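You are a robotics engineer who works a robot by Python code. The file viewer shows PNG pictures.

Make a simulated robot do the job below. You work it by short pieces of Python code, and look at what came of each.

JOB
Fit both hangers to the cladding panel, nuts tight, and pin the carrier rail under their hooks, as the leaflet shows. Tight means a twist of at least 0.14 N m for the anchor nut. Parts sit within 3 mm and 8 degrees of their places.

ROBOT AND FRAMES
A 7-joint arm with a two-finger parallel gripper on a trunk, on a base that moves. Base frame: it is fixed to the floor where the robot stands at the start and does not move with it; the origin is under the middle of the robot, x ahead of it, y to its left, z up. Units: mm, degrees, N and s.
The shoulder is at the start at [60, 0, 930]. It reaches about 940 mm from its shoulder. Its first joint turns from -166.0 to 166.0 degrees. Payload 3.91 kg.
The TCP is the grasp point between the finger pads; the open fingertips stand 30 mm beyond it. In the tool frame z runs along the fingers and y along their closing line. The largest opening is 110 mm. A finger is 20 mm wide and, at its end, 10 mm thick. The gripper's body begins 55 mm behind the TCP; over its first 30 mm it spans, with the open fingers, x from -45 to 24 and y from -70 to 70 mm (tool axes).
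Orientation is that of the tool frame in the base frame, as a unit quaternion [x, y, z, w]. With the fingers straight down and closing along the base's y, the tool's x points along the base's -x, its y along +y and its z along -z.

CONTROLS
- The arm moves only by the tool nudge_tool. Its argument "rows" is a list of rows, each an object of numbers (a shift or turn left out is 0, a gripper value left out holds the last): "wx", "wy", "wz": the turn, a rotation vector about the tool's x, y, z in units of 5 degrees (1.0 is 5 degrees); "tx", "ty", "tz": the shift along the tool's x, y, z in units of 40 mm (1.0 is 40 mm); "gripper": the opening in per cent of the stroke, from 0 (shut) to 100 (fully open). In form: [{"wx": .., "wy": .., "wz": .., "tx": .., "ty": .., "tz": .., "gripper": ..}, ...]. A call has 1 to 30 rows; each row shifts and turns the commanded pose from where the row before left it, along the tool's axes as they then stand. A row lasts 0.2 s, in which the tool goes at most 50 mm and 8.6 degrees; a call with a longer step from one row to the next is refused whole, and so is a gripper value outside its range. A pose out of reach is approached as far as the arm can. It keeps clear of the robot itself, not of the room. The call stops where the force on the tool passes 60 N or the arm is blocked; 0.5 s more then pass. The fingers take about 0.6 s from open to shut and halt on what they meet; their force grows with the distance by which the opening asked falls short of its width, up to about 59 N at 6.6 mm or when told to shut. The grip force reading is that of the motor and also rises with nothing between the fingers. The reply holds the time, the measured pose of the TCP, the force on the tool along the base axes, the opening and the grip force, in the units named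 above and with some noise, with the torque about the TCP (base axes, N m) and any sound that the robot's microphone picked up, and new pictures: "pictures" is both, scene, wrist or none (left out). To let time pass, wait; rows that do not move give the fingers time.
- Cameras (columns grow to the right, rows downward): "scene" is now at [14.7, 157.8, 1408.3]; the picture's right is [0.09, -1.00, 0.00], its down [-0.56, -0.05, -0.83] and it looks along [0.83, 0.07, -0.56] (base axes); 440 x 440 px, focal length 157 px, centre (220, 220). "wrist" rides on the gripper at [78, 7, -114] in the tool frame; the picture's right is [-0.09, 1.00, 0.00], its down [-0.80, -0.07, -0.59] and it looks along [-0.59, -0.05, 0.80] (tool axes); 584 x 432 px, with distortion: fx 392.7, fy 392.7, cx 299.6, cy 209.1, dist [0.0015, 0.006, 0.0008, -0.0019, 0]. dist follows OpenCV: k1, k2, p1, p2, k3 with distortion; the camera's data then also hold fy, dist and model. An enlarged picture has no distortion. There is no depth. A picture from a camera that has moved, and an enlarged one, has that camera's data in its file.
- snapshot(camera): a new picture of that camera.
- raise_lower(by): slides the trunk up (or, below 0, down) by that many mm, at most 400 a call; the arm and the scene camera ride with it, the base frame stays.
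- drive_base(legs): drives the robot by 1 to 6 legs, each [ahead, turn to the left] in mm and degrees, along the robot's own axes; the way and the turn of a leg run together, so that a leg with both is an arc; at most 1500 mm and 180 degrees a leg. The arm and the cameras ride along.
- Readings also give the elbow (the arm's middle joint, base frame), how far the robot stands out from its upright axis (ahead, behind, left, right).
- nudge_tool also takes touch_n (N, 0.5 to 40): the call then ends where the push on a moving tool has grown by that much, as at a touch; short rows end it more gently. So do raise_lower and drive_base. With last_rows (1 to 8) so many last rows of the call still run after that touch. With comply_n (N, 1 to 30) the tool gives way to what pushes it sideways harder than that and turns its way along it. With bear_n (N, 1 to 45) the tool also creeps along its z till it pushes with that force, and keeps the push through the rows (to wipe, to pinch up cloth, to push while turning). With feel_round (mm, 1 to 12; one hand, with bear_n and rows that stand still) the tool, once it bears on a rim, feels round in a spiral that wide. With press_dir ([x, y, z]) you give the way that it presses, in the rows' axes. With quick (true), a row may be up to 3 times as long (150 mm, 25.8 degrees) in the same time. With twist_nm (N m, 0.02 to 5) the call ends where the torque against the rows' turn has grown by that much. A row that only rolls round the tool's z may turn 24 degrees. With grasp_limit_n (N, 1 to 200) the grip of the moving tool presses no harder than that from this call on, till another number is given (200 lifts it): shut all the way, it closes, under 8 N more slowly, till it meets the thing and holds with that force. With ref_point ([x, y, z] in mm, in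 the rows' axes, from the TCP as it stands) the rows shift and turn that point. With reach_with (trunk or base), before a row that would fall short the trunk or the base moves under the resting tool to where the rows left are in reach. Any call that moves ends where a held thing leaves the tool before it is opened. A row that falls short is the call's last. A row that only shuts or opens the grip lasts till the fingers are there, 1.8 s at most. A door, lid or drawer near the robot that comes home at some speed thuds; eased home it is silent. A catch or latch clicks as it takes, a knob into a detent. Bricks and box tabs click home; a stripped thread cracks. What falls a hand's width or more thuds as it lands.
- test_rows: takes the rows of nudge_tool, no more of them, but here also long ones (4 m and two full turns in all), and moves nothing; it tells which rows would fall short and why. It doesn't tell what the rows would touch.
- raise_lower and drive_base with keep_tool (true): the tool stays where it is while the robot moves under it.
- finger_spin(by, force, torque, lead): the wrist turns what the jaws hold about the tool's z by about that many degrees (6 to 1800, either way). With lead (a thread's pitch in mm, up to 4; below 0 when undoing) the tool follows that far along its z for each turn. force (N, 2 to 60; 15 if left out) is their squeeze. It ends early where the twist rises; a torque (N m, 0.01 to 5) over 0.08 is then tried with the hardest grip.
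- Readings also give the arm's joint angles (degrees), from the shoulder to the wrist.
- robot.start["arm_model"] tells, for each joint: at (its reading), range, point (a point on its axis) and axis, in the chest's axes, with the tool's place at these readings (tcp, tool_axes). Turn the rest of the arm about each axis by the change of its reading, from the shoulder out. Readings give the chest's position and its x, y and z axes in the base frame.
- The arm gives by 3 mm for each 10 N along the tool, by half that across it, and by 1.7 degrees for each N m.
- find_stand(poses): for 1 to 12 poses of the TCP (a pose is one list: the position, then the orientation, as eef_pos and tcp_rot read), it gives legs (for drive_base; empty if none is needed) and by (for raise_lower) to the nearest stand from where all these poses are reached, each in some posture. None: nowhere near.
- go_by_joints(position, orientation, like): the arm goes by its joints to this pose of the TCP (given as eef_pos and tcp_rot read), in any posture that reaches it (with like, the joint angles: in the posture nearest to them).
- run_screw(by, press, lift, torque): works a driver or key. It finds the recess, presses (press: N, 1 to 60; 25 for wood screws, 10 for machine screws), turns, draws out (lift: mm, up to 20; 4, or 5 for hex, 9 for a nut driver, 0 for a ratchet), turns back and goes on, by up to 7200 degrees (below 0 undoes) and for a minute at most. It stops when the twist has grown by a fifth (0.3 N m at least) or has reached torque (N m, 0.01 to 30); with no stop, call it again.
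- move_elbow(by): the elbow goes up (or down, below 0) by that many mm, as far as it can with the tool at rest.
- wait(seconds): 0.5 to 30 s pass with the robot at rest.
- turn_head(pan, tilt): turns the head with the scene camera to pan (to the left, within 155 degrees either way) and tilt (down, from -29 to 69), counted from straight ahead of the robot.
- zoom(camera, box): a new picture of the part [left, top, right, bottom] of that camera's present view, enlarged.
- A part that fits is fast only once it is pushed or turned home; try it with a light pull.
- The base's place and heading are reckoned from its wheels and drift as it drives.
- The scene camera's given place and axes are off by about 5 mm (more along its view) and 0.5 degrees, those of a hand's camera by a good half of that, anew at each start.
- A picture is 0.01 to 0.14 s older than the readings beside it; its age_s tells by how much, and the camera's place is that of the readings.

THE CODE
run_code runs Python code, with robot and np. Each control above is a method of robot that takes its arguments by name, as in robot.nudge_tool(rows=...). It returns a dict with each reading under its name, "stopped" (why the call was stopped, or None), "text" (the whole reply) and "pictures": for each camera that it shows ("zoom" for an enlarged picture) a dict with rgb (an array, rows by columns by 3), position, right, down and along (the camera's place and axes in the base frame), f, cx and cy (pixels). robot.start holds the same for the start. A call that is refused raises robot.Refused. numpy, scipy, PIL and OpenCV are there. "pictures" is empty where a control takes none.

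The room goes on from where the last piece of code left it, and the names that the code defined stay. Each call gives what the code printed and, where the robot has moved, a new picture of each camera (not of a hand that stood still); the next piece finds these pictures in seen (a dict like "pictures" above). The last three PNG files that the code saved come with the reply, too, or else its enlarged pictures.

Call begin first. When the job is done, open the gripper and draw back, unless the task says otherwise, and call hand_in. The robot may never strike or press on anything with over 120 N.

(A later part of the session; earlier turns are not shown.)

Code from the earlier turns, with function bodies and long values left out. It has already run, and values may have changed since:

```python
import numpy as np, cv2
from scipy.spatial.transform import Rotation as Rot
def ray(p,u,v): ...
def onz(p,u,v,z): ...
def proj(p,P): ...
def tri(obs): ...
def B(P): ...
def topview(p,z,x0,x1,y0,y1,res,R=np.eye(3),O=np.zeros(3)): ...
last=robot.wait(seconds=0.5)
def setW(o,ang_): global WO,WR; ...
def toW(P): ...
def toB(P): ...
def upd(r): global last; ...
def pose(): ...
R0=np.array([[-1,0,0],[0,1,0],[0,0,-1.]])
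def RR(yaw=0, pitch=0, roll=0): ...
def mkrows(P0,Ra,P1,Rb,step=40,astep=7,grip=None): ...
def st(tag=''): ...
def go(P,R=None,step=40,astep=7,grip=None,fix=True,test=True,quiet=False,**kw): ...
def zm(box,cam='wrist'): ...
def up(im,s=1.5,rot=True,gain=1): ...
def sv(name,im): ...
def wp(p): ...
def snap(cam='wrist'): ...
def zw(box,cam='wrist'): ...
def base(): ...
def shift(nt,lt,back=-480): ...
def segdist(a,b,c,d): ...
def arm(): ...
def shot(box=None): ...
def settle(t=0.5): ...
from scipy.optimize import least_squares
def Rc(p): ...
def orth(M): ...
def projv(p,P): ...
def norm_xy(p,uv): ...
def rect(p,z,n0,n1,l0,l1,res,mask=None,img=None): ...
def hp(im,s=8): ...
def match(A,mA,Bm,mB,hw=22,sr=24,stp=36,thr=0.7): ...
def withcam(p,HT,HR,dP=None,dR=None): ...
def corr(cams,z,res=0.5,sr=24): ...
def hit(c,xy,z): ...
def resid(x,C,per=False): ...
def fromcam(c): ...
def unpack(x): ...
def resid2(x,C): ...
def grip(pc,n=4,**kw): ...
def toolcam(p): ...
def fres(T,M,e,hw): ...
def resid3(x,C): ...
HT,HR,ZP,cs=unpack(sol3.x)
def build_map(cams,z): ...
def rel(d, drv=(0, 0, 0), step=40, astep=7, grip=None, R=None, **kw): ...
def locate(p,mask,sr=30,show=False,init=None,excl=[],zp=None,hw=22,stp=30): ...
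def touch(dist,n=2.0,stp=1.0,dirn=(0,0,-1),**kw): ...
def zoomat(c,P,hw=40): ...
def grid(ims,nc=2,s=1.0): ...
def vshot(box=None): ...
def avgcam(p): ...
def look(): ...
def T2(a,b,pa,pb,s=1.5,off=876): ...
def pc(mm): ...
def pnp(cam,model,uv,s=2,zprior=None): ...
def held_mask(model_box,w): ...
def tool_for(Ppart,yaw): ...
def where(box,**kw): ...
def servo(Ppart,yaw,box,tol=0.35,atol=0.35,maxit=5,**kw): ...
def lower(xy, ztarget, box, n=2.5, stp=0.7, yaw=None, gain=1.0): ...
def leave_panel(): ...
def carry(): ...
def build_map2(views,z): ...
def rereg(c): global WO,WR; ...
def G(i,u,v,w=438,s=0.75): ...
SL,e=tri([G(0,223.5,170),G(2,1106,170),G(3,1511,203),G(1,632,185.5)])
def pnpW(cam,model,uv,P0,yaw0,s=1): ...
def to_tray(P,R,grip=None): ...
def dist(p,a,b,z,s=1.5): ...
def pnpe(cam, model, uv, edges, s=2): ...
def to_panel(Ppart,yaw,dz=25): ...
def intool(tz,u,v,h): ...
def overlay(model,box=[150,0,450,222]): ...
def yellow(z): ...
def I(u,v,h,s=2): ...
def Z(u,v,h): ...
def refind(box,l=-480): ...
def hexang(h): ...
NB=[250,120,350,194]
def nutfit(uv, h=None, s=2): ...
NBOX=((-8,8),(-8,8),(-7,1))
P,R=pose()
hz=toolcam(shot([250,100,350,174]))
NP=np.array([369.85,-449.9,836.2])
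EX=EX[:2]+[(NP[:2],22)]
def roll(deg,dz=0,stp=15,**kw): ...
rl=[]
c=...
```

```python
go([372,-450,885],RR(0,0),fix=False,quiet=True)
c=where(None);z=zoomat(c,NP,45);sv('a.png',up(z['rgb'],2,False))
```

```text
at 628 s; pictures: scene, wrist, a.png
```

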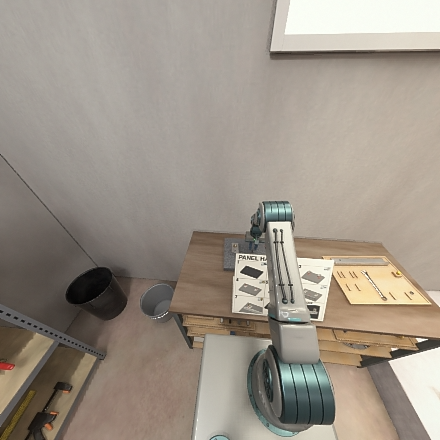

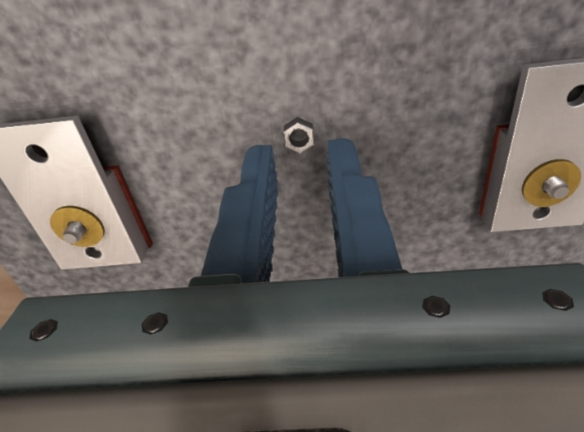

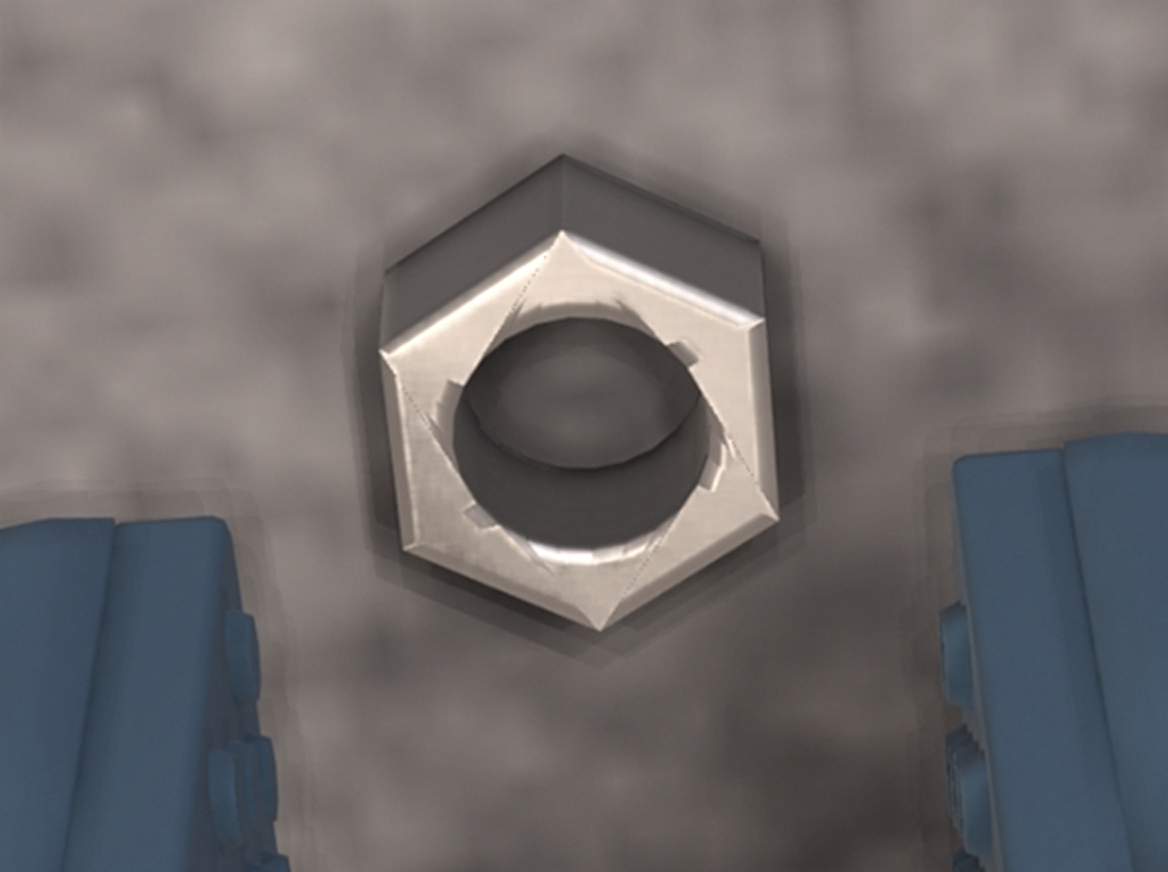

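```python
def hexW(z,uv,h,s=2):
    P=np.array([onz(z,(u+0.5)/s-0.5,(v+0.5)/s-0.5,h) for u,v in uv]);print('hex',P.mean(0),hexang(P));return P.mean(0),hexang(P)[0]
NP,ny=hexW(z,[(562,230),(765,320),(779,519),(600,632),(403,551),(379,351)],ZP+6.5)
def servo2(Ppart,yaw,box,tol=(0.2,0.4,0.5),atol=0.3,maxit=14,gain=0.8,**kw):
    Pt,Rt=tool_for(Ppart,yaw)
    for i in range(maxit+1):
        c=where(box);e=np.array(Ppart,float)-c['Ppart'];rv=Rot.from_matrix(Rt@c['Rv'].T).as_rotvec(degrees=True);et=c['Rv'].T@e
        okr=np.linalg.norm(rv[:2])<atol and abs(rv[2])<1
        if (np.all(np.abs(et)<tol) and okr) or i==maxit: break
        g=gain if np.linalg.norm(e)<2.5 else 1
        if not (rel(e*g,R=c['Rv'],step=5,**kw) if okr else rel((Pt-c['Pv'])*g,rv*0.8,R=c['Rv'],step=5,astep=3,**kw)): st('STOP');break
    print('servo it',i,'part',c['Ppart'],'err',e,'rot',rv,'n',c['n'],'F',WR.T@np.array(last['mean force']) if 'mean force' in last else '');return c
HR_=R0.copy();Ht_=np.array([0,0,25.7])
c=servo2(NP+[0,0,4],ny,NBOX,tol=(0.6,0.6,1))
c=servo2(NP,ny,NBOX,tol=(0.2,0.5,0.5))
grip(0,6,grasp_limit_n=20);st();c=where(NBOX);print(c['Ppart']-NP,c['Rv'][:,2]);zgrip=c['Pv'][2]-NP[2]
rel((0,0,14),step=3);settle();st()
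hz=toolcam(shot(NB));sv('a.png',up(hz['rgb'],2,False))
```

```text
hex [ 369.8  -449.95  836.2 ] (np.float64(0.0024910664303266993), np.float64(7.514304970743648))
servo it 2 part [ 370.08 -450.01  840.39] err [-0.28  0.06 -0.19] rot [ 0.15 -0.21  0.05] n 37 F [ 0.18  0.08 -0.33]
servo it 9 part [ 369.75 -449.82  836.49] err [ 0.05 -0.13 -0.29] rot [0.09 0.25 0.05] n 37 F [0.27 0.04 0.15]
 t 641.5 P [ 369.22 -451.37  861.7 ] yaw 0.1 z [ 0.  0. -1.] F [-0.1 -0.1  0.1] T [-0.   -0.06  0.02] w 12.6 ff 16.5 stop None
[-0.84  0.19  0.09] [ 0. -0. -1.]
 t 643.8 P [ 369.42 -451.27  876.6 ] yaw 0.1 z [ 0.  0. -1.] F [0.3 0.2 0. ] T [ 0.    0.   -0.01] w 12.6 ff 16.1 stop None
at 644 s; pictures: scene, wrist, a.png
```

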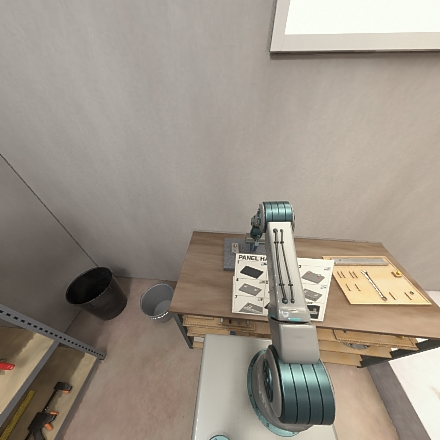

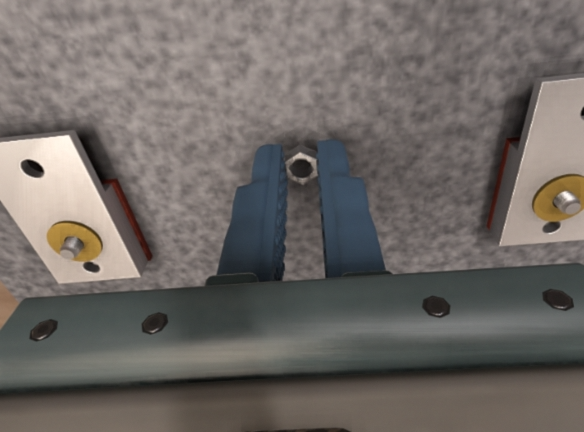

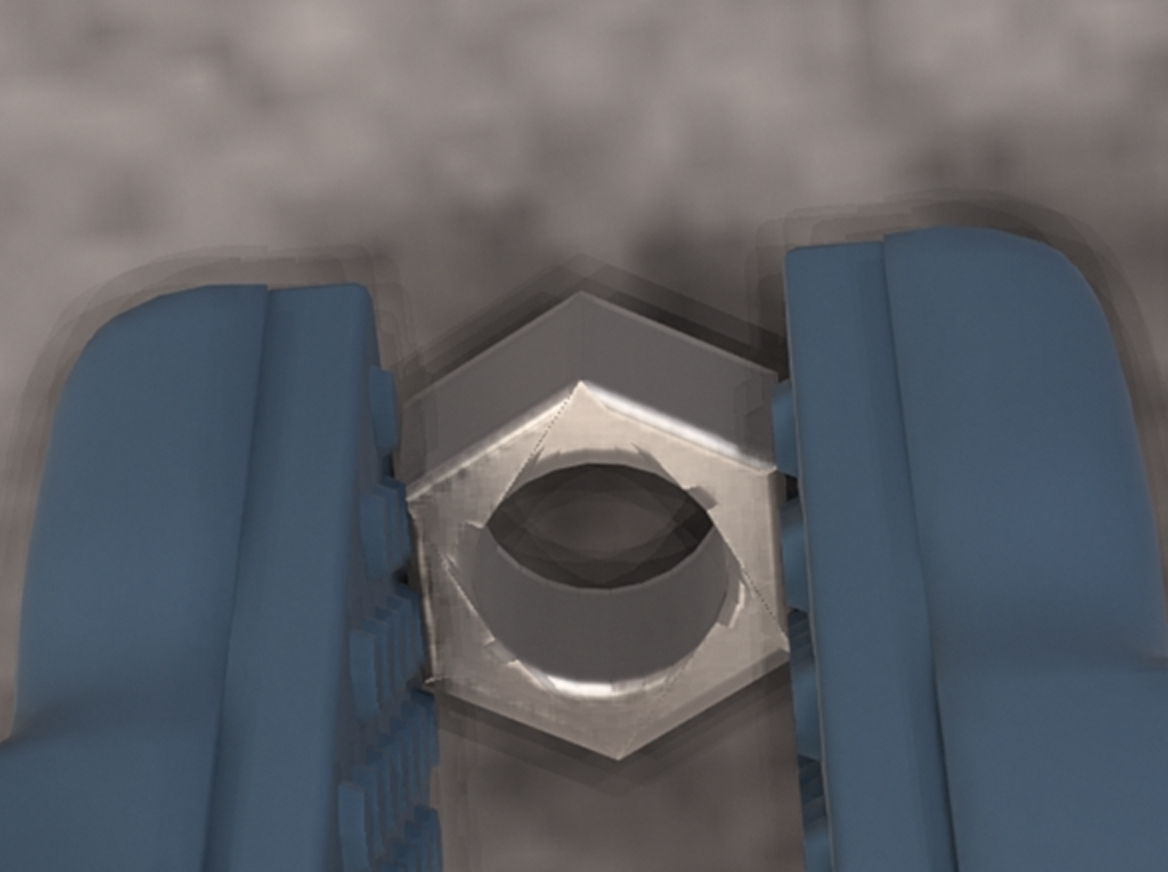

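```python
t=nutfit([(582,380),(782,467),(793,655),(619,761),(424,685),(402,496)],zgrip)
```

```text
nut in tool (free depth) [-0.6  -0.08 26.99  0.04] 1.55
at depth 25.791055579981844 [ 0.1  -0.03 25.79] (np.float64(0.01893601369882703), np.float64(7.441472422699992))
at 644 s; pictures: none, as the robot has not moved
```

```python
print(I(582,380,zgrip),I(619,761,zgrip),I(582,291,zgrip+6.5))
Ht_=np.array([0,0,25.9]);EX=EX[:2]
rel((0,0,25));go([SL[0],SL[1],905],RR(60,0),fix=False,quiet=True);go([SL[0],SL[1],900],RR(110,0),fix=False);arm()
c=servo2([SL[0],SL[1],SL[2]+6.5+1.5],110,NBOX,tol=(0.25,0.25,0.6))
print(touch(8,2,0.3));c=where(NBOX);print(c['Ppart']-SL,c['Rv'][:,2]*57.3);st()
hz=toolcam(shot(NB));sv('a.png',up(hz['rgb'],1.5,False))
```

```text
[ 7.65 -0.   25.79] [-7.39 -0.01 25.79] [ 7.58  0.01 32.29]
 t 649.3 P [ 393.97 -339.59  900.  ] yaw 110.1 z [ 0.  0. -1.] F [ 0.5 -0.5  0.8] T [-0.02 -0.01  0.01] w 12.6 ff 16.7 stop None
   elbow [ 121.81 -443.79 1301.1 ] j [0.8, 62.5, 19.1, 70.9, -22.1, 50.1, -87.1] chest z 1159.6 forearm-leaflet 180 hand-leaflet 234
servo it 13 part [ 395.67 -339.55  863.88] err [ 0.15  0.15 -0.54] rot [-0.05  0.08 -0.  ] n 50 F [0.34 0.2  0.13]
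True
[-0.52  0.51  3.21] [  0.05   0.04 -57.3 ]
 t 667.3 P [ 395.65 -338.63  884.4 ] yaw 110.1 z [ 0.  0. -1.] F [-0.1 -0.3  0.2] T [-0.02 -0.01  0.  ] w 12.6 ff 16.1 stop None
at 667 s; pictures: scene, wrist, a.png
```

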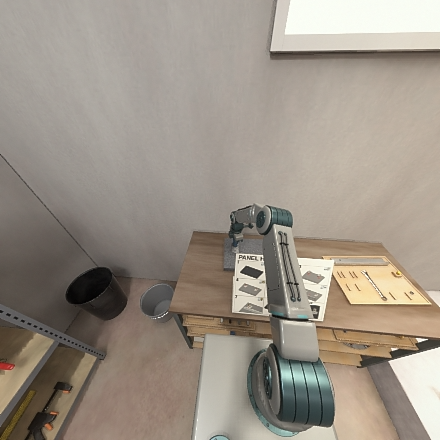

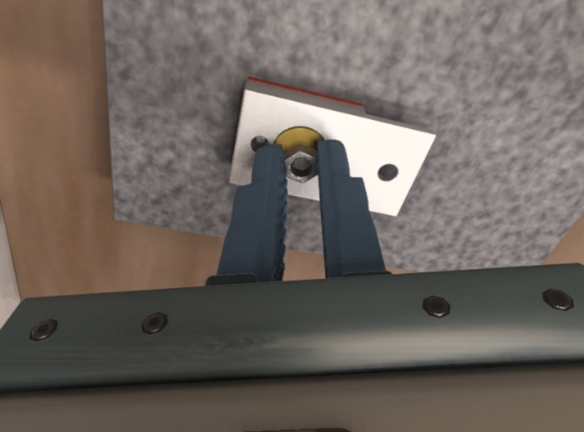

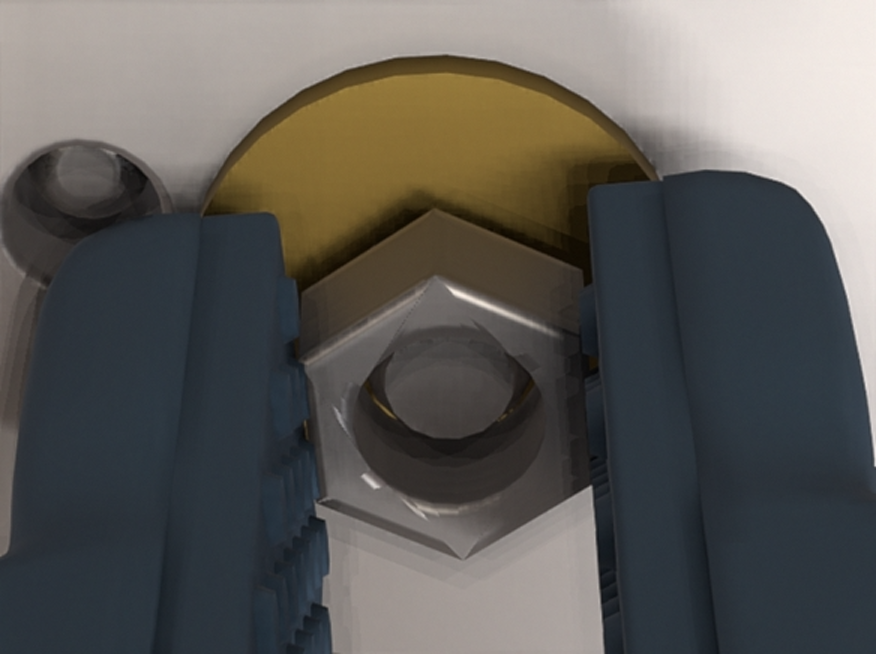

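```python
def rep(S,tag=''):
    c=where(NBOX);F=WR.T@np.array(last['mean force']);print(tag,'nut-stud',c['Ppart']-S,'tilt',(c['Rv'][:2,2]*57.3),'yaw %.1f'%np.degrees(np.arctan2(-c['Rv'][0,1],c['Rv'][1,1])),'F',F.round(1),'T',last['wrist_torque'],'w',last['grip_width'],'j7',last['joint angles'][6]);return c
rel((0,0,-1.2),step=0.4);rep(SL)
for k in range(2):
    roll(110,dz=110/360*1.25,stp=10,twist_nm=0.12);print(last['stopped'],[l for l in last['text'].split('\n') if 'sound' in l or 'hear' in l]);c=rep(SL)
    if last['stopped']: break
rel((0,0,2.5),step=0.4,touch_n=6);print(last['stopped']);c=rep(SL,'pull');arm()
```

```text
nut-stud [-0.51  0.51  3.19] tilt [0.09 0.03] yaw 110.0 F [-0.3 -0.3  2.6] T [-0.01, 0.0, -0.02] w 12.6 j7 -86.9
None []
 nut-stud [0.62 0.05 2.79] tilt [0.22 0.09] yaw 0.1 F [ 2.  -0.1  2.3] T [0.02, -0.04, 0.01] w 12.6 j7 6.1
None []
 nut-stud [-0.19 -0.71  2.25] tilt [-0.13 -0.04] yaw -110.2 F [-2.2 -3.2  1.1] T [-0.11, 0.01, -0.01] w 12.6 j7 101.1
None
pull nut-stud [-0.19 -0.7   2.26] tilt [-0.15 -0.03] yaw -110.3 F [-1.9 -2.9 -2.8] T [-0.07, 0.02, 0.0] w 12.6 j7 101.1
   elbow [ 100.54 -311.28 1280.7 ] j [-24.6, 66.1, -27.5, 70.0, 32.8, 51.6, 101.1] chest z 1159.6 forearm-leaflet 159 hand-leaflet 236
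at 677 s; pictures: scene, wrist
```

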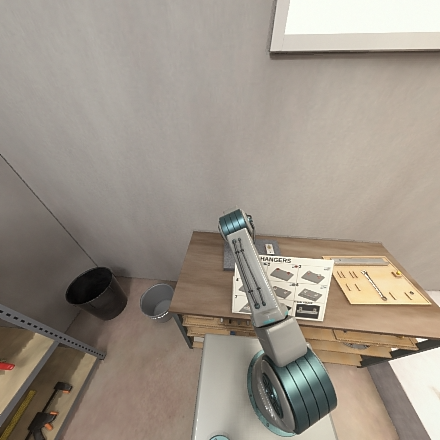

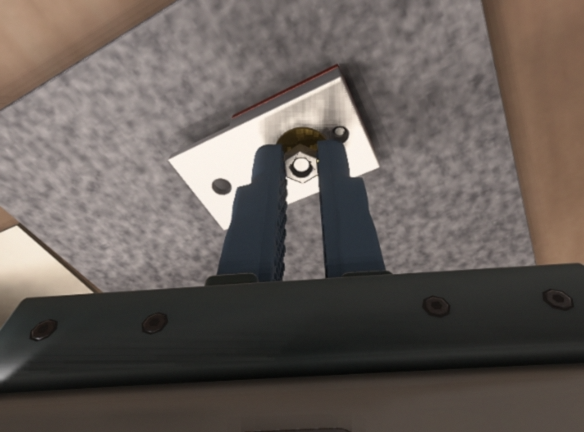

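```python
rel((-0.3,-0.45,-1.2),step=0.5);c=rep(SL)
r=upd(robot.finger_spin(by=720,force=15,torque=0.07,lead=1.25));print(r['text'])
c=rep(SL);arm()
hz=toolcam(shot(NB));sv('a.png',up(hz['rgb'],1.5,False))
```

```text
nut-stud [-0.2  -0.69  2.26] tilt [-0.04 -0.  ] yaw -110.2 F [ 0.3 -2.7 -1.7] T [-0.08, -0.08, -0.01] w 12.6 j7 101.0
time: 720.4
eef_pos: [908.1, 110.5, 880.0]
tcp_rot: [0.583, 0.812, 0.001, -0.009]
wrist_force: [0.8, 0.1, 0.5]
mean force: [-0.08, 0.19, 0.11]
wrist_torque: [0.05, 0.02, 0.0]
grip_width: 21.4
finger_force: 0.1
joint angles: [-21.9, 65.4, -22.8, 69.9, 28.8, 50.2, 103.1]
elbow: [676.2, -64.2, 1285.6]
trunk travel left (down, up): [-604.0, 6.0]
robot x, y, heading: [445.3, -405.9, 39.1]
stands out: [750.0, 251.0, 258.0, 258.0]
chest position: [442.3, -409.1, 1159.6]
chest axes: [[0.7759, 0.6309, -0.0001], [-0.6309, 0.7759, -0.0001], [0.0, 0.0002, 1.0]]
head pan, tilt: [5.0, 40.0]
fingers rolled: 720.0
strokes: 5
 nut-stud [ 0.33  0.63 -0.39] tilt [-0.12  0.91] yaw -110.4 F [-0.1  0.3  0. ] T [-0.01, 0.0, 0.0] w 21.4 j7 103.1
   elbow [ 105.52 -329.11 1285.6 ] j [-21.9, 65.4, -22.8, 69.9, 28.8, 50.2, 103.1] chest z 1159.6 forearm-leaflet 161 hand-leaflet 236
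at 721 s; pictures: scene, wrist, a.png
```

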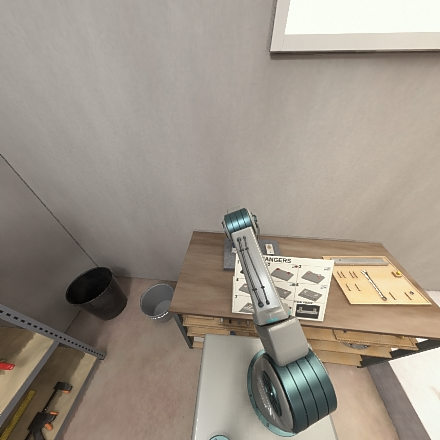

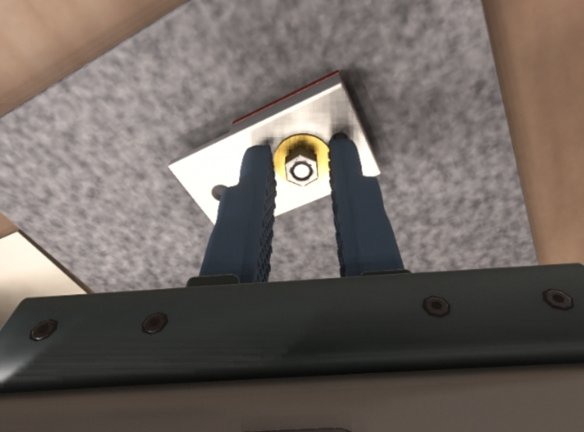

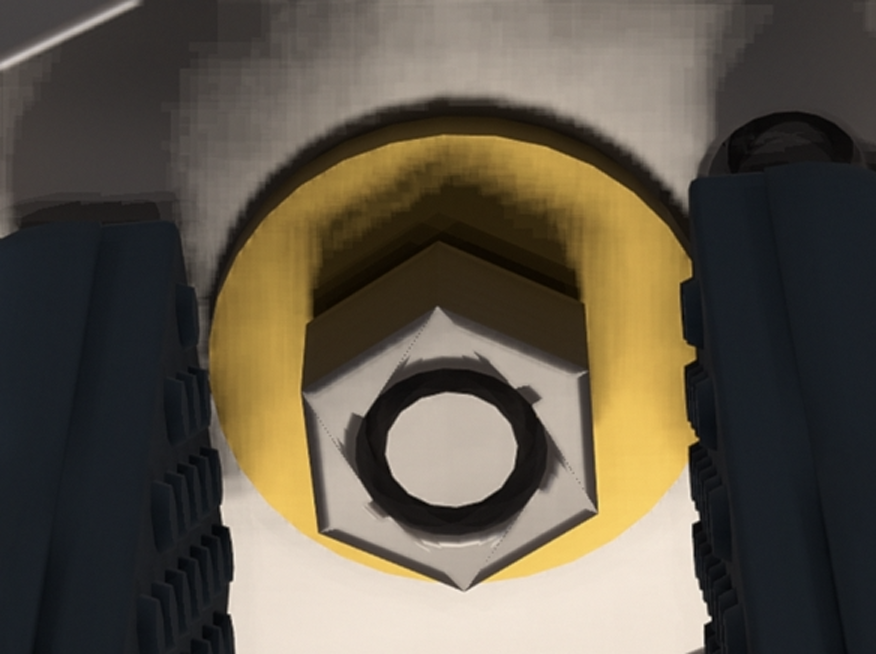

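```python
c=servo2([SL[0],SL[1],SL[2]-0.2],-110.3,NBOX,tol=(0.45,0.45,0.5),maxit=6)
r=upd(robot.finger_spin(by=720,force=15,torque=0.25,lead=1.25));print(r['text'][r['text'].find('head pan'):]);st()
c=rep(SL);arm()
hz=toolcam(shot(NB));sv('a.png',up(hz['rgb'],1.5,False))
```

```text
servo it 2 part [ 395.41 -339.51  854.64] err [0.41 0.11 0.49] rot [ 0.1  -0.02  0.12] n 48 F [-0.07  0.03  0.05]
head pan, tilt: [5.0, 40.0]
fingers rolled: 720.0
strokes: 5
 t 770.4 P [ 395.65 -339.27  879.8 ] yaw -111.2 z [ 0.    0.01 -1.  ] F [ 0.2 -0.1 -0.2] T [0.   0.04 0.  ] w 22.4 ff 0.0 stop None
 nut-stud [-0.23  0.16 -1.47] tilt [0.19 0.67] yaw -111.3 F [-0.2 -0.1 -0.4] T [-0.03, 0.01, 0.01] w 25.4 j7 104.6
   elbow [ 108.91 -329.54 1289.5 ] j [-21.5, 65.1, -21.9, 70.4, 27.5, 49.2, 104.6] chest z 1159.6 forearm-leaflet 163 hand-leaflet 235
at 771 s; pictures: scene, wrist, a.png
```

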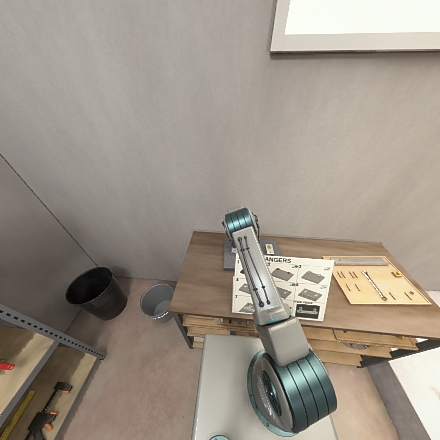

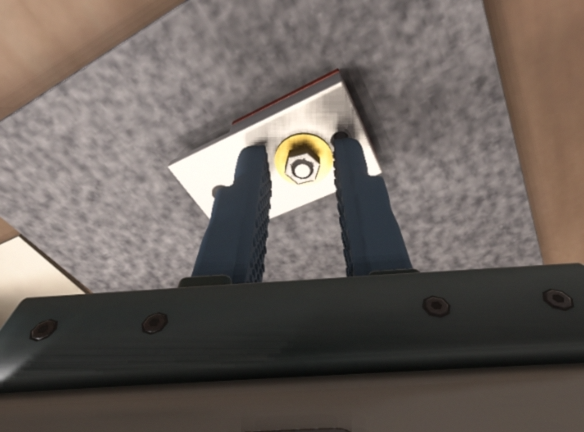

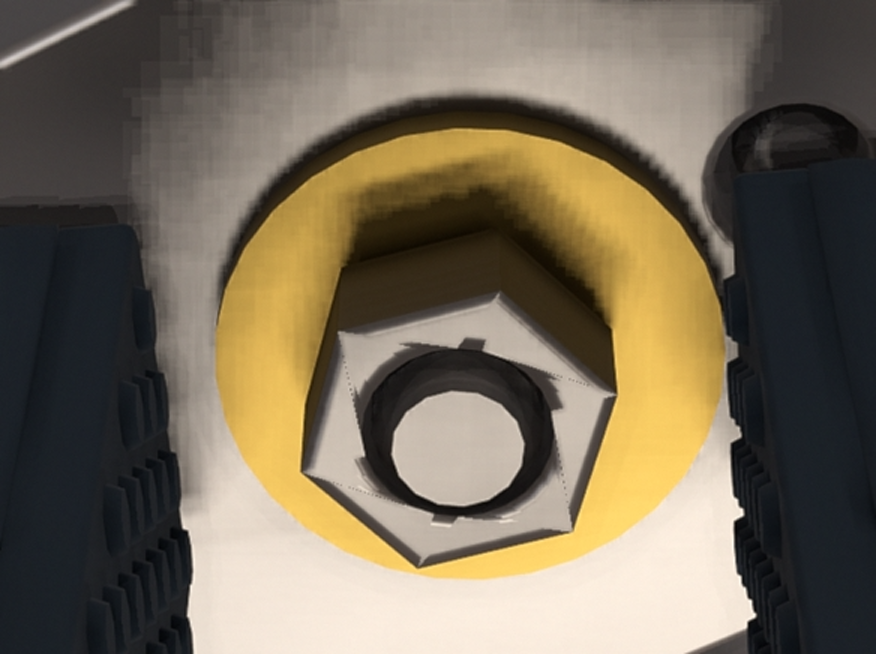

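```python
def asW(hz,c):
    q=dict(hz)
    for k in('position','right','down','along'): q[k]=c[k]
    return q
def nutheight(z,uv,studuv,S,s=1.5):
    uv=(np.array(uv,float)+0.5)/s-0.5
    s0=onz(z,(studuv[0]+0.5)/s-0.5,(studuv[1]+0.5)/s-0.5,S[2]);print('stud seen at',s0-S)
    f=least_squares(lambda x:(projv(z,np.stack([s0[0]+7.505*np.cos(np.radians(x[1]+60*np.arange(6))),s0[1]+7.505*np.sin(np.radians(x[1]+60*np.arange(6))),np.full(6,x[0])],1))-uv).ravel()[:], [S[2],np.degrees(np.arctan2(*(onz(z,*uv[0],S[2])-s0)[[1,0]]))])
    P=np.array([onz(z,u,v,f.x[0]) for u,v in uv])
    g=least_squares(lambda h:np.mean([onz(z,u,v,h[0]) for u,v in uv],0)[:2]-s0[:2],[S[2]]);P=np.array([onz(z,u,v,g.x[0]) for u,v in uv])
    print('nut top',g.x[0],'rel stud',g.x[0]-S[2],'res',g.fun,'angle',hexang(P));return g.x[0],hexang(P)[0]
z=asW(hz,c)
hN,aN=nutheight(z,[(498,292),(617,394),(573,531),(419,568),(301,470),(338,330)],(458,448),SL)
for h in (846,846.5,847,847.5):
    p1,p2,p3,p4=[onz(z,u/1.5,v/1.5,h) for u,v in[(470,128),(472,579),(216,350),(725,345)]];print(h,(p1+p2)/2-SL,np.linalg.norm(p1-p2),np.linalg.norm(p3-p4))
```

```text
stud seen at [0.09 0.09 0.  ]
nut top 853.9705312065245 rel stud -1.3616317974798449 res [-0.01  0.  ] angle (np.float64(-10.540546446335279), np.float64(7.441825431595267))
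846 [ 0.34 -0.95 -9.33] 24.187845391041634 24.06048699070431
846.5 [ 0.45 -0.7  -8.83] 24.103768278460944 23.97685257677616
847 [ 0.57 -0.46 -8.33] 24.019691165880225 23.893218162848015
847.5 [ 0.69 -0.21 -7.83] 23.93561405329948 23.80958374891987
at 771 s; pictures: none, as the robot has not moved
```

```python
rel((0,0,12),step=6);roll(-160.8,stp=12)
Ht_=np.array([0.3,0,25.5])
c=servo2([SL[0],SL[1],hN+6],49.5,NBOX,tol=(0.6,0.6,1),maxit=4)
c=servo2([SL[0],SL[1],hN],49.5,NBOX,tol=(0.45,0.35,0.45),maxit=8,touch_n=4)
grip(0,8,grasp_limit_n=200);st();c=rep(SL)
def tq(n=6):
    T=[]
    for i in range(n):
        settle();T.append(last['wrist_torque'][2])
    return np.mean(T).round(3),np.std(T).round(3)
print('zero',tq())
for k in range(6):
    roll(3,stp=1.5,twist_nm=0.2);s_=last['stopped'];T=tq(4);print(k,s_,T,last['grip_width'],pose()[1][:2,1],[x for x in last if 'sound' in x])
    if abs(T[0])>0.2 or s_: break
c=rep(SL)
hz=toolcam(shot(NB));sv('a.png',up(hz['rgb'],1.5,False))
```

```text
servo it 3 part [ 395.85 -339.23  859.24] err [-0.03 -0.17  0.73] rot [ 0.08 -0.16  0.21] n 34 F [-0.01 -0.3  -0.06]
servo it 8 part [ 395.48 -340.03  853.9 ] err [0.34 0.63 0.07] rot [ 0.1  -0.17  0.21] n 34 F [0.42 0.19 0.19]
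 t 790.1 P [ 395.85 -341.88  879.6 ] yaw 49.3 z [-0. -0. -1.] F [-0.9  0.3  0.2] T [-0.02  0.   -0.05] w 12.0 ff 58.4 stop None
 nut-stud [-0.52 -0.4  -1.43] tilt [-0.2  -0.14] yaw 49.3 F [-1.   0.5  0.5] T [-0.03, 0.03, 0.0] w 12.0 j7 -31.0
zero (np.float64(-0.003), np.float64(0.015))
0 None (np.float64(0.048), np.float64(0.02)) 12.0 [-0.73  0.68] []
1 None (np.float64(0.062), np.float64(0.015)) 12.0 [-0.69  0.73] []
2 None (np.float64(0.05), np.float64(0.007)) 12.0 [-0.65  0.76] []
3 None (np.float64(0.042), np.float64(0.033)) 12.0 [-0.61  0.79] []
4 stopped in row 2: the torque grew by the amount asked; the commanded pose is now the measured one (np.float64(-0.028), np.float64(0.037)) 12.0 [-0.59  0.81] []
 nut-stud [-0.51 -0.23 -1.41] tilt [-0.22 -0.18] yaw 36.0 F [-0.1 -0.   0.3] T [-0.02, -0.06, 0.0] w 12.0 j7 -19.8
at 809 s; pictures: scene, wrist, a.png
```

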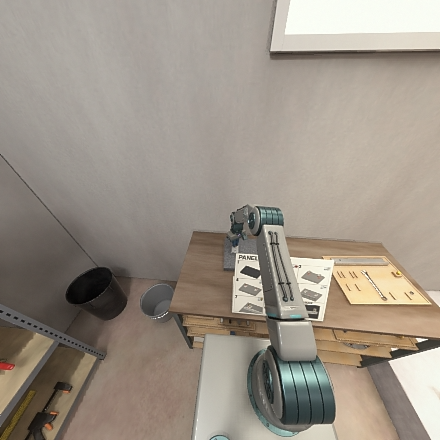

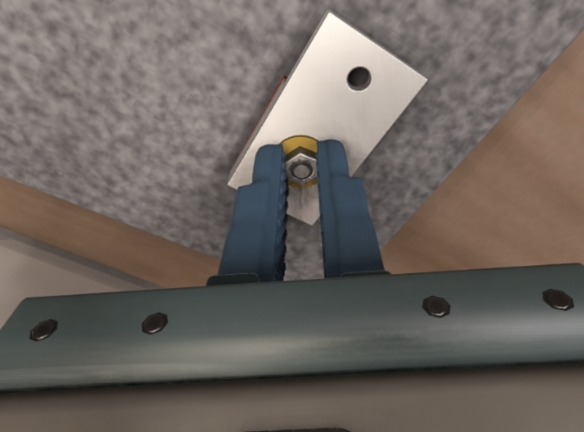

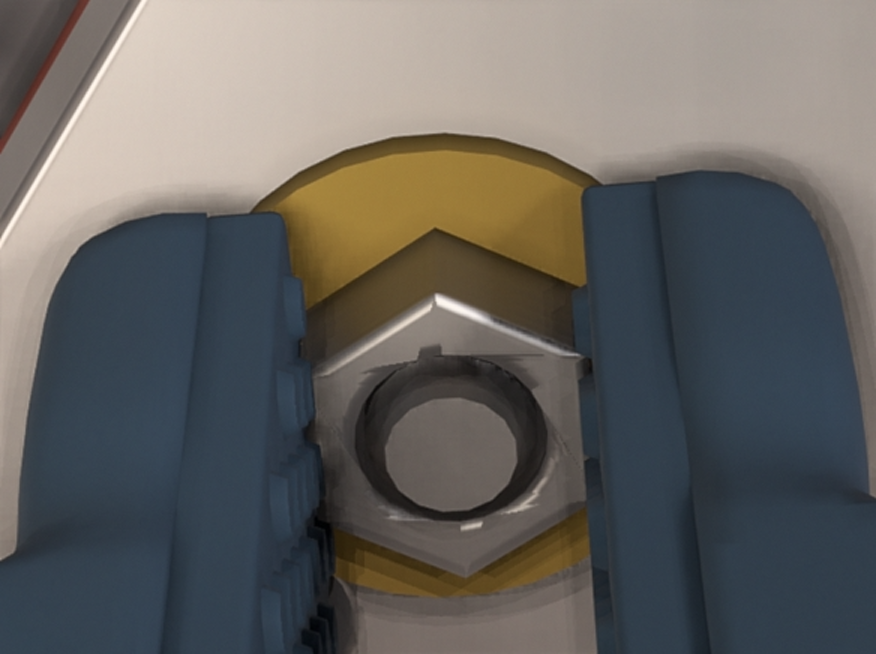

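```python
def yawv():
    c=where(NBOX);return np.degrees(np.arctan2(-c['Rv'][0,1],c['Rv'][1,1]))
def creep(nmax,target,step=0.5):
    for k in range(nmax):
        roll(step,stp=step);T=tq(4);print(k,T,last['grip_width'],round(yawv(),2),[(x,last[x]) for x in last if 'sound' in x])
        if abs(T[0])>target: return True
    return False
creep(12,0.22)
hz=toolcam(shot(NB));sv('a.png',up(hz['rgb'],1.5,False))
```

```text
0 (np.float64(0.067), np.float64(0.025)) 12.0 35.59 []
1 (np.float64(0.085), np.float64(0.03)) 12.0 35.19 []
2 (np.float64(0.072), np.float64(0.019)) 12.0 34.79 []
3 (np.float64(0.068), np.float64(0.023)) 12.0 34.12 []
4 (np.float64(0.048), np.float64(0.036)) 12.0 33.66 []
5 (np.float64(0.07), np.float64(0.021)) 12.0 33.24 []
6 (np.float64(0.085), np.float64(0.015)) 12.0 32.65 []
7 (np.float64(0.073), np.float64(0.018)) 12.0 32.01 []
8 (np.float64(0.065), np.float64(0.011)) 12.0 31.55 []
9 (np.float64(0.058), np.float64(0.011)) 12.0 31.15 []
10 (np.float64(0.057), np.float64(0.008)) 12.0 30.77 []
11 (np.float64(0.08), np.float64(0.017)) 12.0 30.18 []
at 844 s; pictures: scene, wrist, a.png
```

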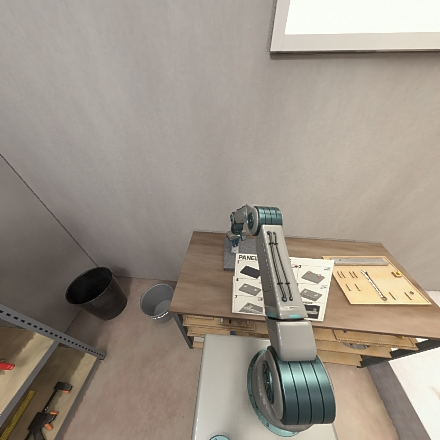

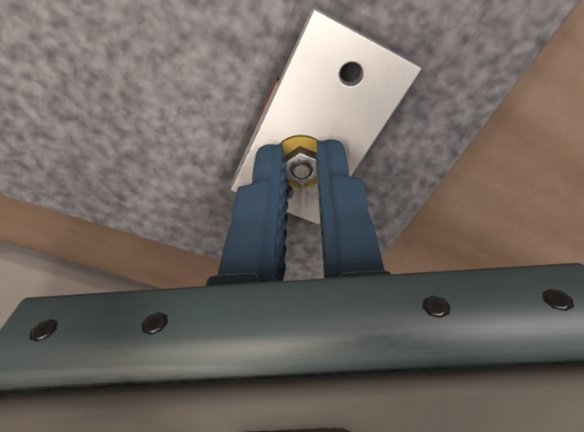

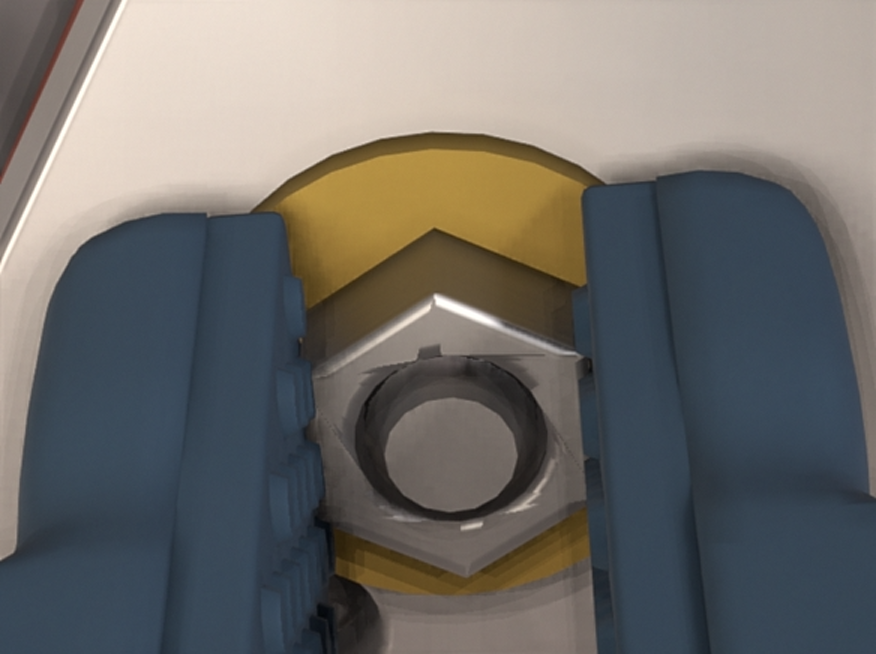

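```python
def creep(nmax,target,step=6):
    for k in range(nmax):
        roll(step,dz=step/360*1.25,stp=1.5,twist_nm=0.45);s_=last['stopped'];snd=[l for l in last['text'].split('\n') if 'sound' in l.lower() or 'hear' in l.lower()];T=tq(4)
        print(k,T[0],last['grip_width'],round(np.degrees(np.arctan2(-pose()[1][0,1],pose()[1][1,1])),1),last['mean force'],s_,snd)
        if abs(T[0])>target or s_: return True
    return False
creep(16,0.19);c=rep(SL);arm()
hz=toolcam(shot(NB));sv('a.png',up(hz['rgb'],1.5,False))
```

```text
0 0.075 12.0 24.3 [-0.07, -0.41, 0.21] None []
1 0.102 12.0 18.3 [0.28, -0.25, 2.61] None []
2 0.09 12.0 12.2 [1.0, -0.83, 3.13] None []
3 0.108 12.0 6.3 [0.31, 0.07, 3.2] None []
4 0.11 12.0 0.3 [0.48, 0.45, 0.8] None []
5 0.1 12.0 -5.7 [0.3, -0.75, 0.44] None []
6 0.11 12.0 -11.6 [0.2, 0.1, 2.82] None []
7 0.145 12.1 -17.7 [0.15, -0.39, 3.36] None []
8 0.162 12.1 -23.5 [-0.11, -0.49, 0.65] None []
9 0.158 12.1 -29.8 [0.4, -0.55, 0.8] None []
10 0.165 12.0 -35.6 [0.24, -0.79, 0.86] None []
11 0.167 12.0 -41.7 [2.33, 1.75, 0.42] None []
12 0.173 12.0 -47.8 [2.56, 1.61, 0.79] None []
13 0.19 12.1 -53.5 [1.82, 1.79, 0.53] None []
14 0.21 12.1 -59.7 [-0.3, -0.8, 0.79] None []
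 nut-stud [-0.27  0.56 -2.01] tilt [ 0.11 -0.22] yaw -59.7 F [-0.3 -0.5  0.1] T [0.02, 0.02, 0.2] w 12.1 j7 60.9
   elbow [ 112.11 -354.8  1293.1 ] j [-16.7, 63.9, -12.2, 70.0, 14.6, 47.4, 60.9] chest z 1159.3 forearm-leaflet 165 hand-leaflet 234
at 900 s; pictures: scene, wrist, a.png
```

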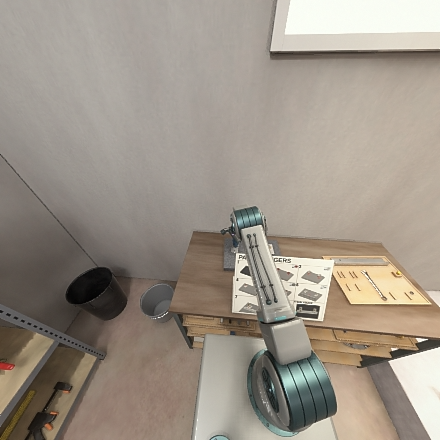

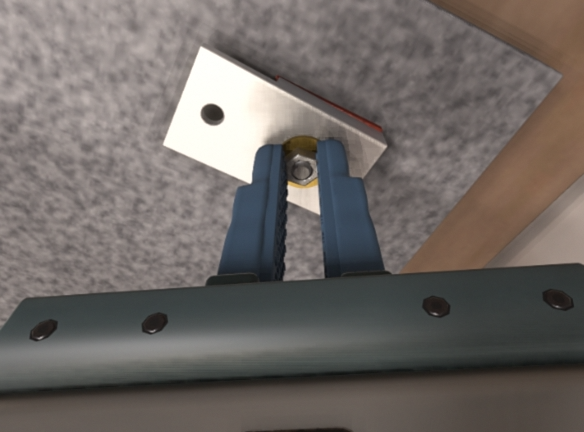

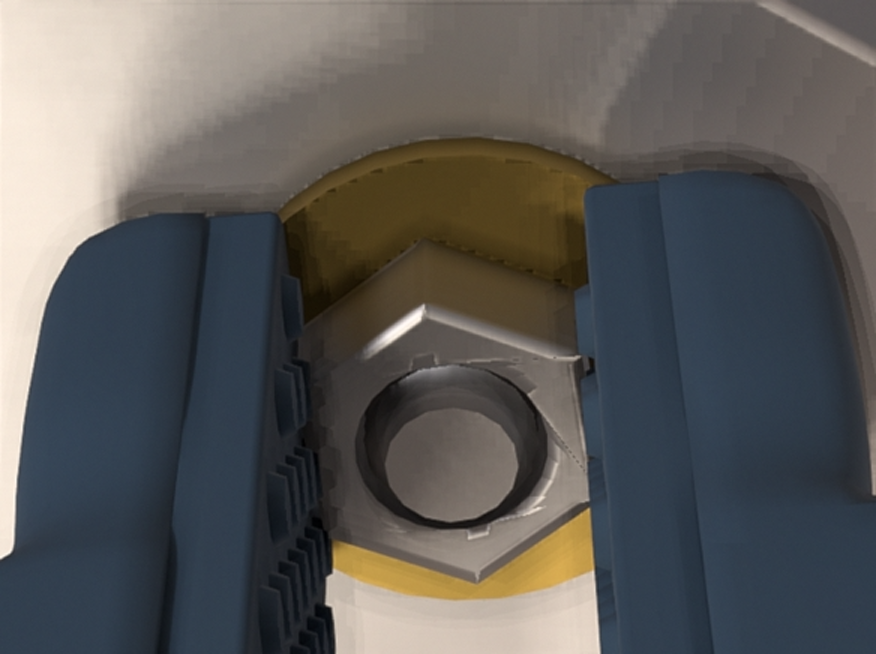

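```python
creep(2,0.26);print(tq(8))
grip(pc(24),5);rel((0,0,35),step=10);st()
c=where(None);z=zoomat(c,[SL[0],SL[1],850],50);za=z
go([SL[0]-10,SL[1],940],RR(0,0),fix=False,quiet=True);leave_panel();carry();shift(-300,-790)
refind(None,-560)
to_tray([172,-1272,880],RR(0,0),grip=pc(22))
c=look();z=zoomat(c,[180,-1272,815],45);sv('a.png',grid([za['rgb'],z['rgb']],2,1.5))
```

```text
0 0.235 12.3 -65.5 [-2.17, 1.16, -0.04] None []
1 0.202 12.6 -71.5 [1.86, 2.48, 0.39] None []
(np.float64(0.215), np.float64(0.032))
 t 913.9 P [ 394.97 -340.91  914.1 ] yaw -71.9 z [ 0.  0. -1.] F [ 0.2  0.4 -0.1] T [ 0.01 -0.01  0.02] w 24.3 ff 0.2 stop None
base [-296.  -791.    -0.3] None [457.0, 258.0, 258.0, 258.0]
158 0.01917143774241481
rereg shift [-4.55  5.1   0.6 ] yaw 0.19 base [-299.7 -787.9   -0.1]
 t 947.8 P [  173.2 -1270.1   878.6] yaw 0.4 z [-0. -0. -1.] F [-0.6 -0.1  0.6] T [-0.03 -0.02  0.01] w 22.3 ff 0.0 stop None
   elbow [    0.68 -1051.33  1299.4 ] j [47.2, 62.7, -4.1, 71.3, 4.7, 46.1, -52.5] chest z 1159.7 forearm-leaflet 407 hand-leaflet 505
at 948 s; pictures: scene, wrist, a.png
```

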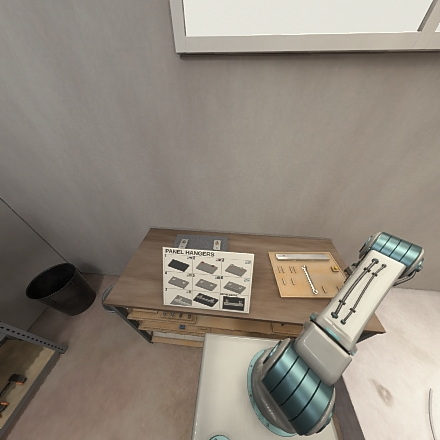

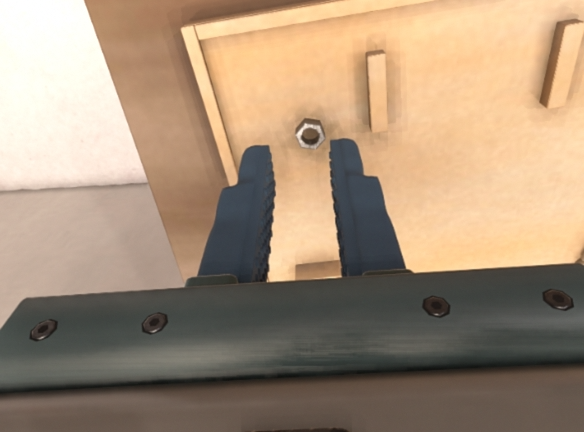

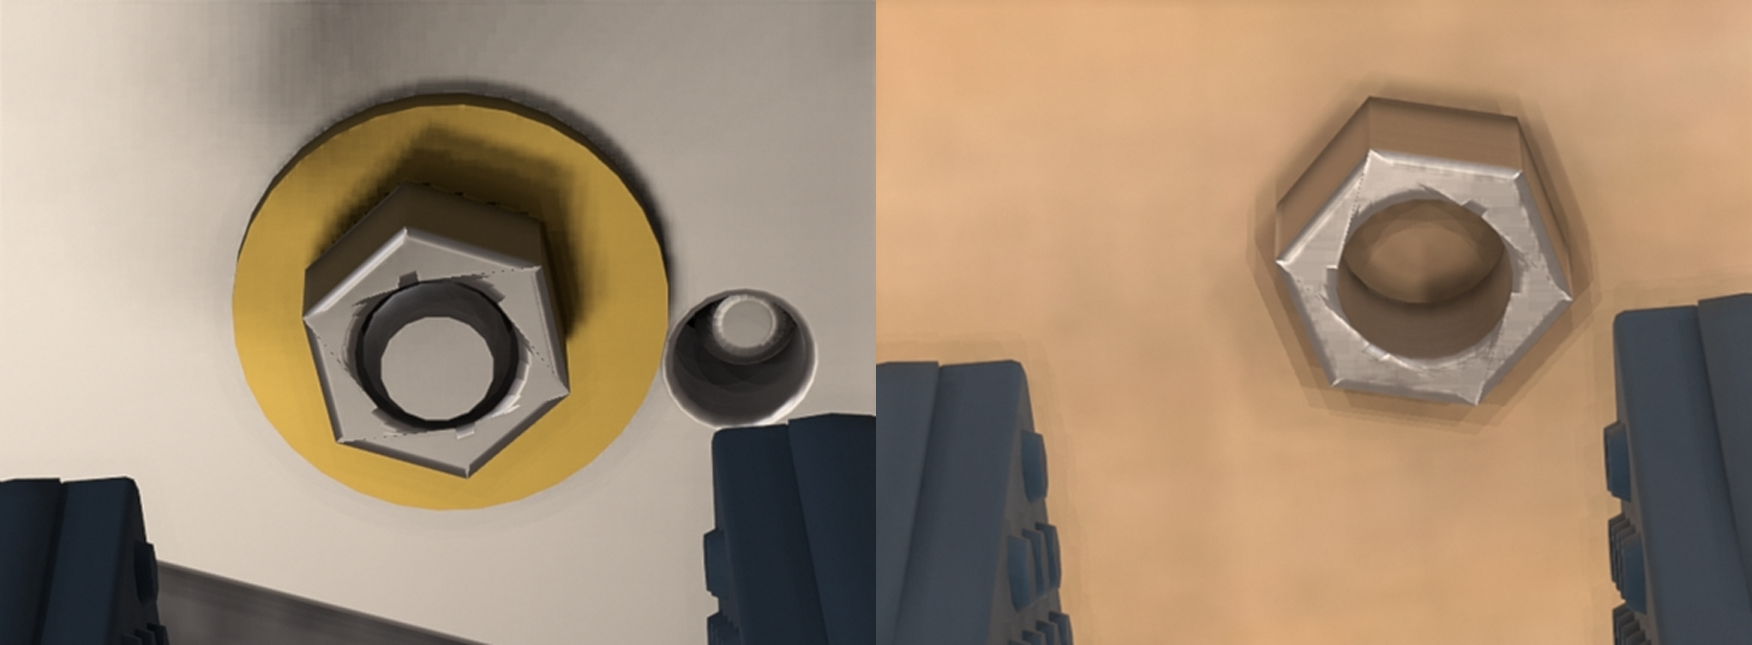

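```python
N2,ny=hexW(z,[(u-876,v) for u,v in[(1370,151),(1522,172),(1572,298),(1478,406),(1331,388),(1276,261)]],815.5,s=1.5)
go([N2[0],N2[1],852],RR(ny,0),step=10,grip=pc(19));arm()
hz=toolcam(shot(NB));sv('a.png',up(hz['rgb'],1.5,False))
```

```text
hex [  177.54 -1266.08   815.5 ] (np.float64(17.374260499633277), np.float64(7.433345279123462))
 t 950.3 P [  176.68 -1265.46   851.5 ] yaw 17.2 z [ 0.    0.01 -1.  ] F [-0.3 -0.5  0.1] T [0.02 0.05 0.04] w 19.4 ff 0.1 stop None
   elbow [   -1.84 -1061.63  1279.3 ] j [49.1, 65.9, 0.1, 69.8, 0.3, 44.7, -66.3] chest z 1158.4 forearm-leaflet 404 hand-leaflet 503
at 950 s; pictures: scene, wrist, a.png
```

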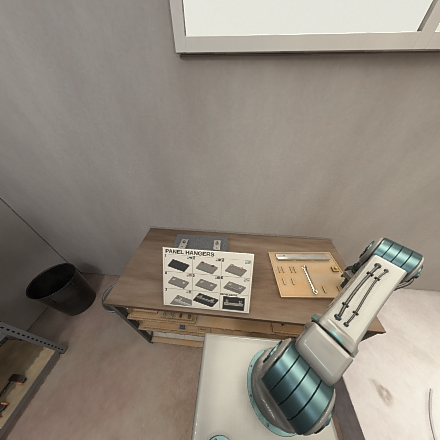

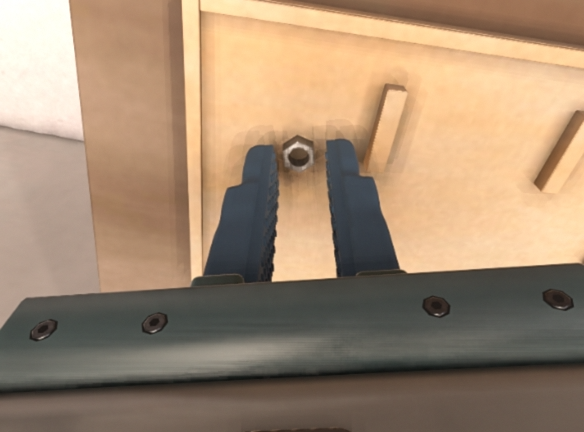

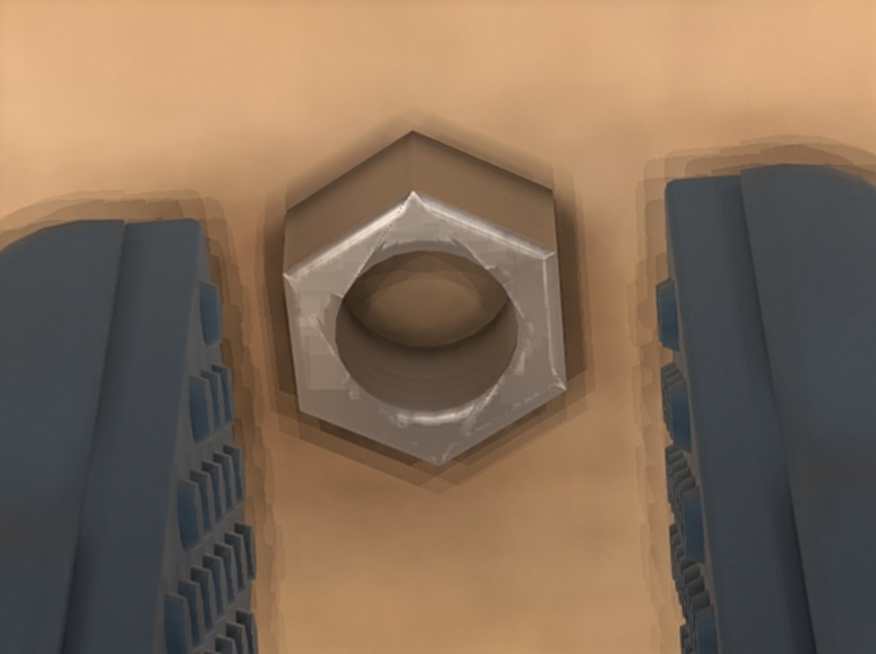

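```python
t=nutfit([(414,191),(557,251),(567,389),(440,466),(300,410),(283,275)],s=1.5)
R=pose()[1];print(rel(R@np.array([t[0],t[1],t[2]-26]),step=1,touch_n=2));settle();st()
hz=toolcam(shot(NB));sv('a.png',up(hz['rgb'],1.5,False))
```

```text
nut in tool (free depth) [-0.43 -1.13 36.23 -0.02] 1.08
True
 t 953.2 P [  176.43 -1265.13   840.9 ] yaw 17.2 z [ 0.    0.01 -1.  ] F [0.  0.2 0.8] T [ 0.    0.   -0.03] w 19.4 ff 0.1 stop None
at 953 s; pictures: scene, wrist, a.png
```

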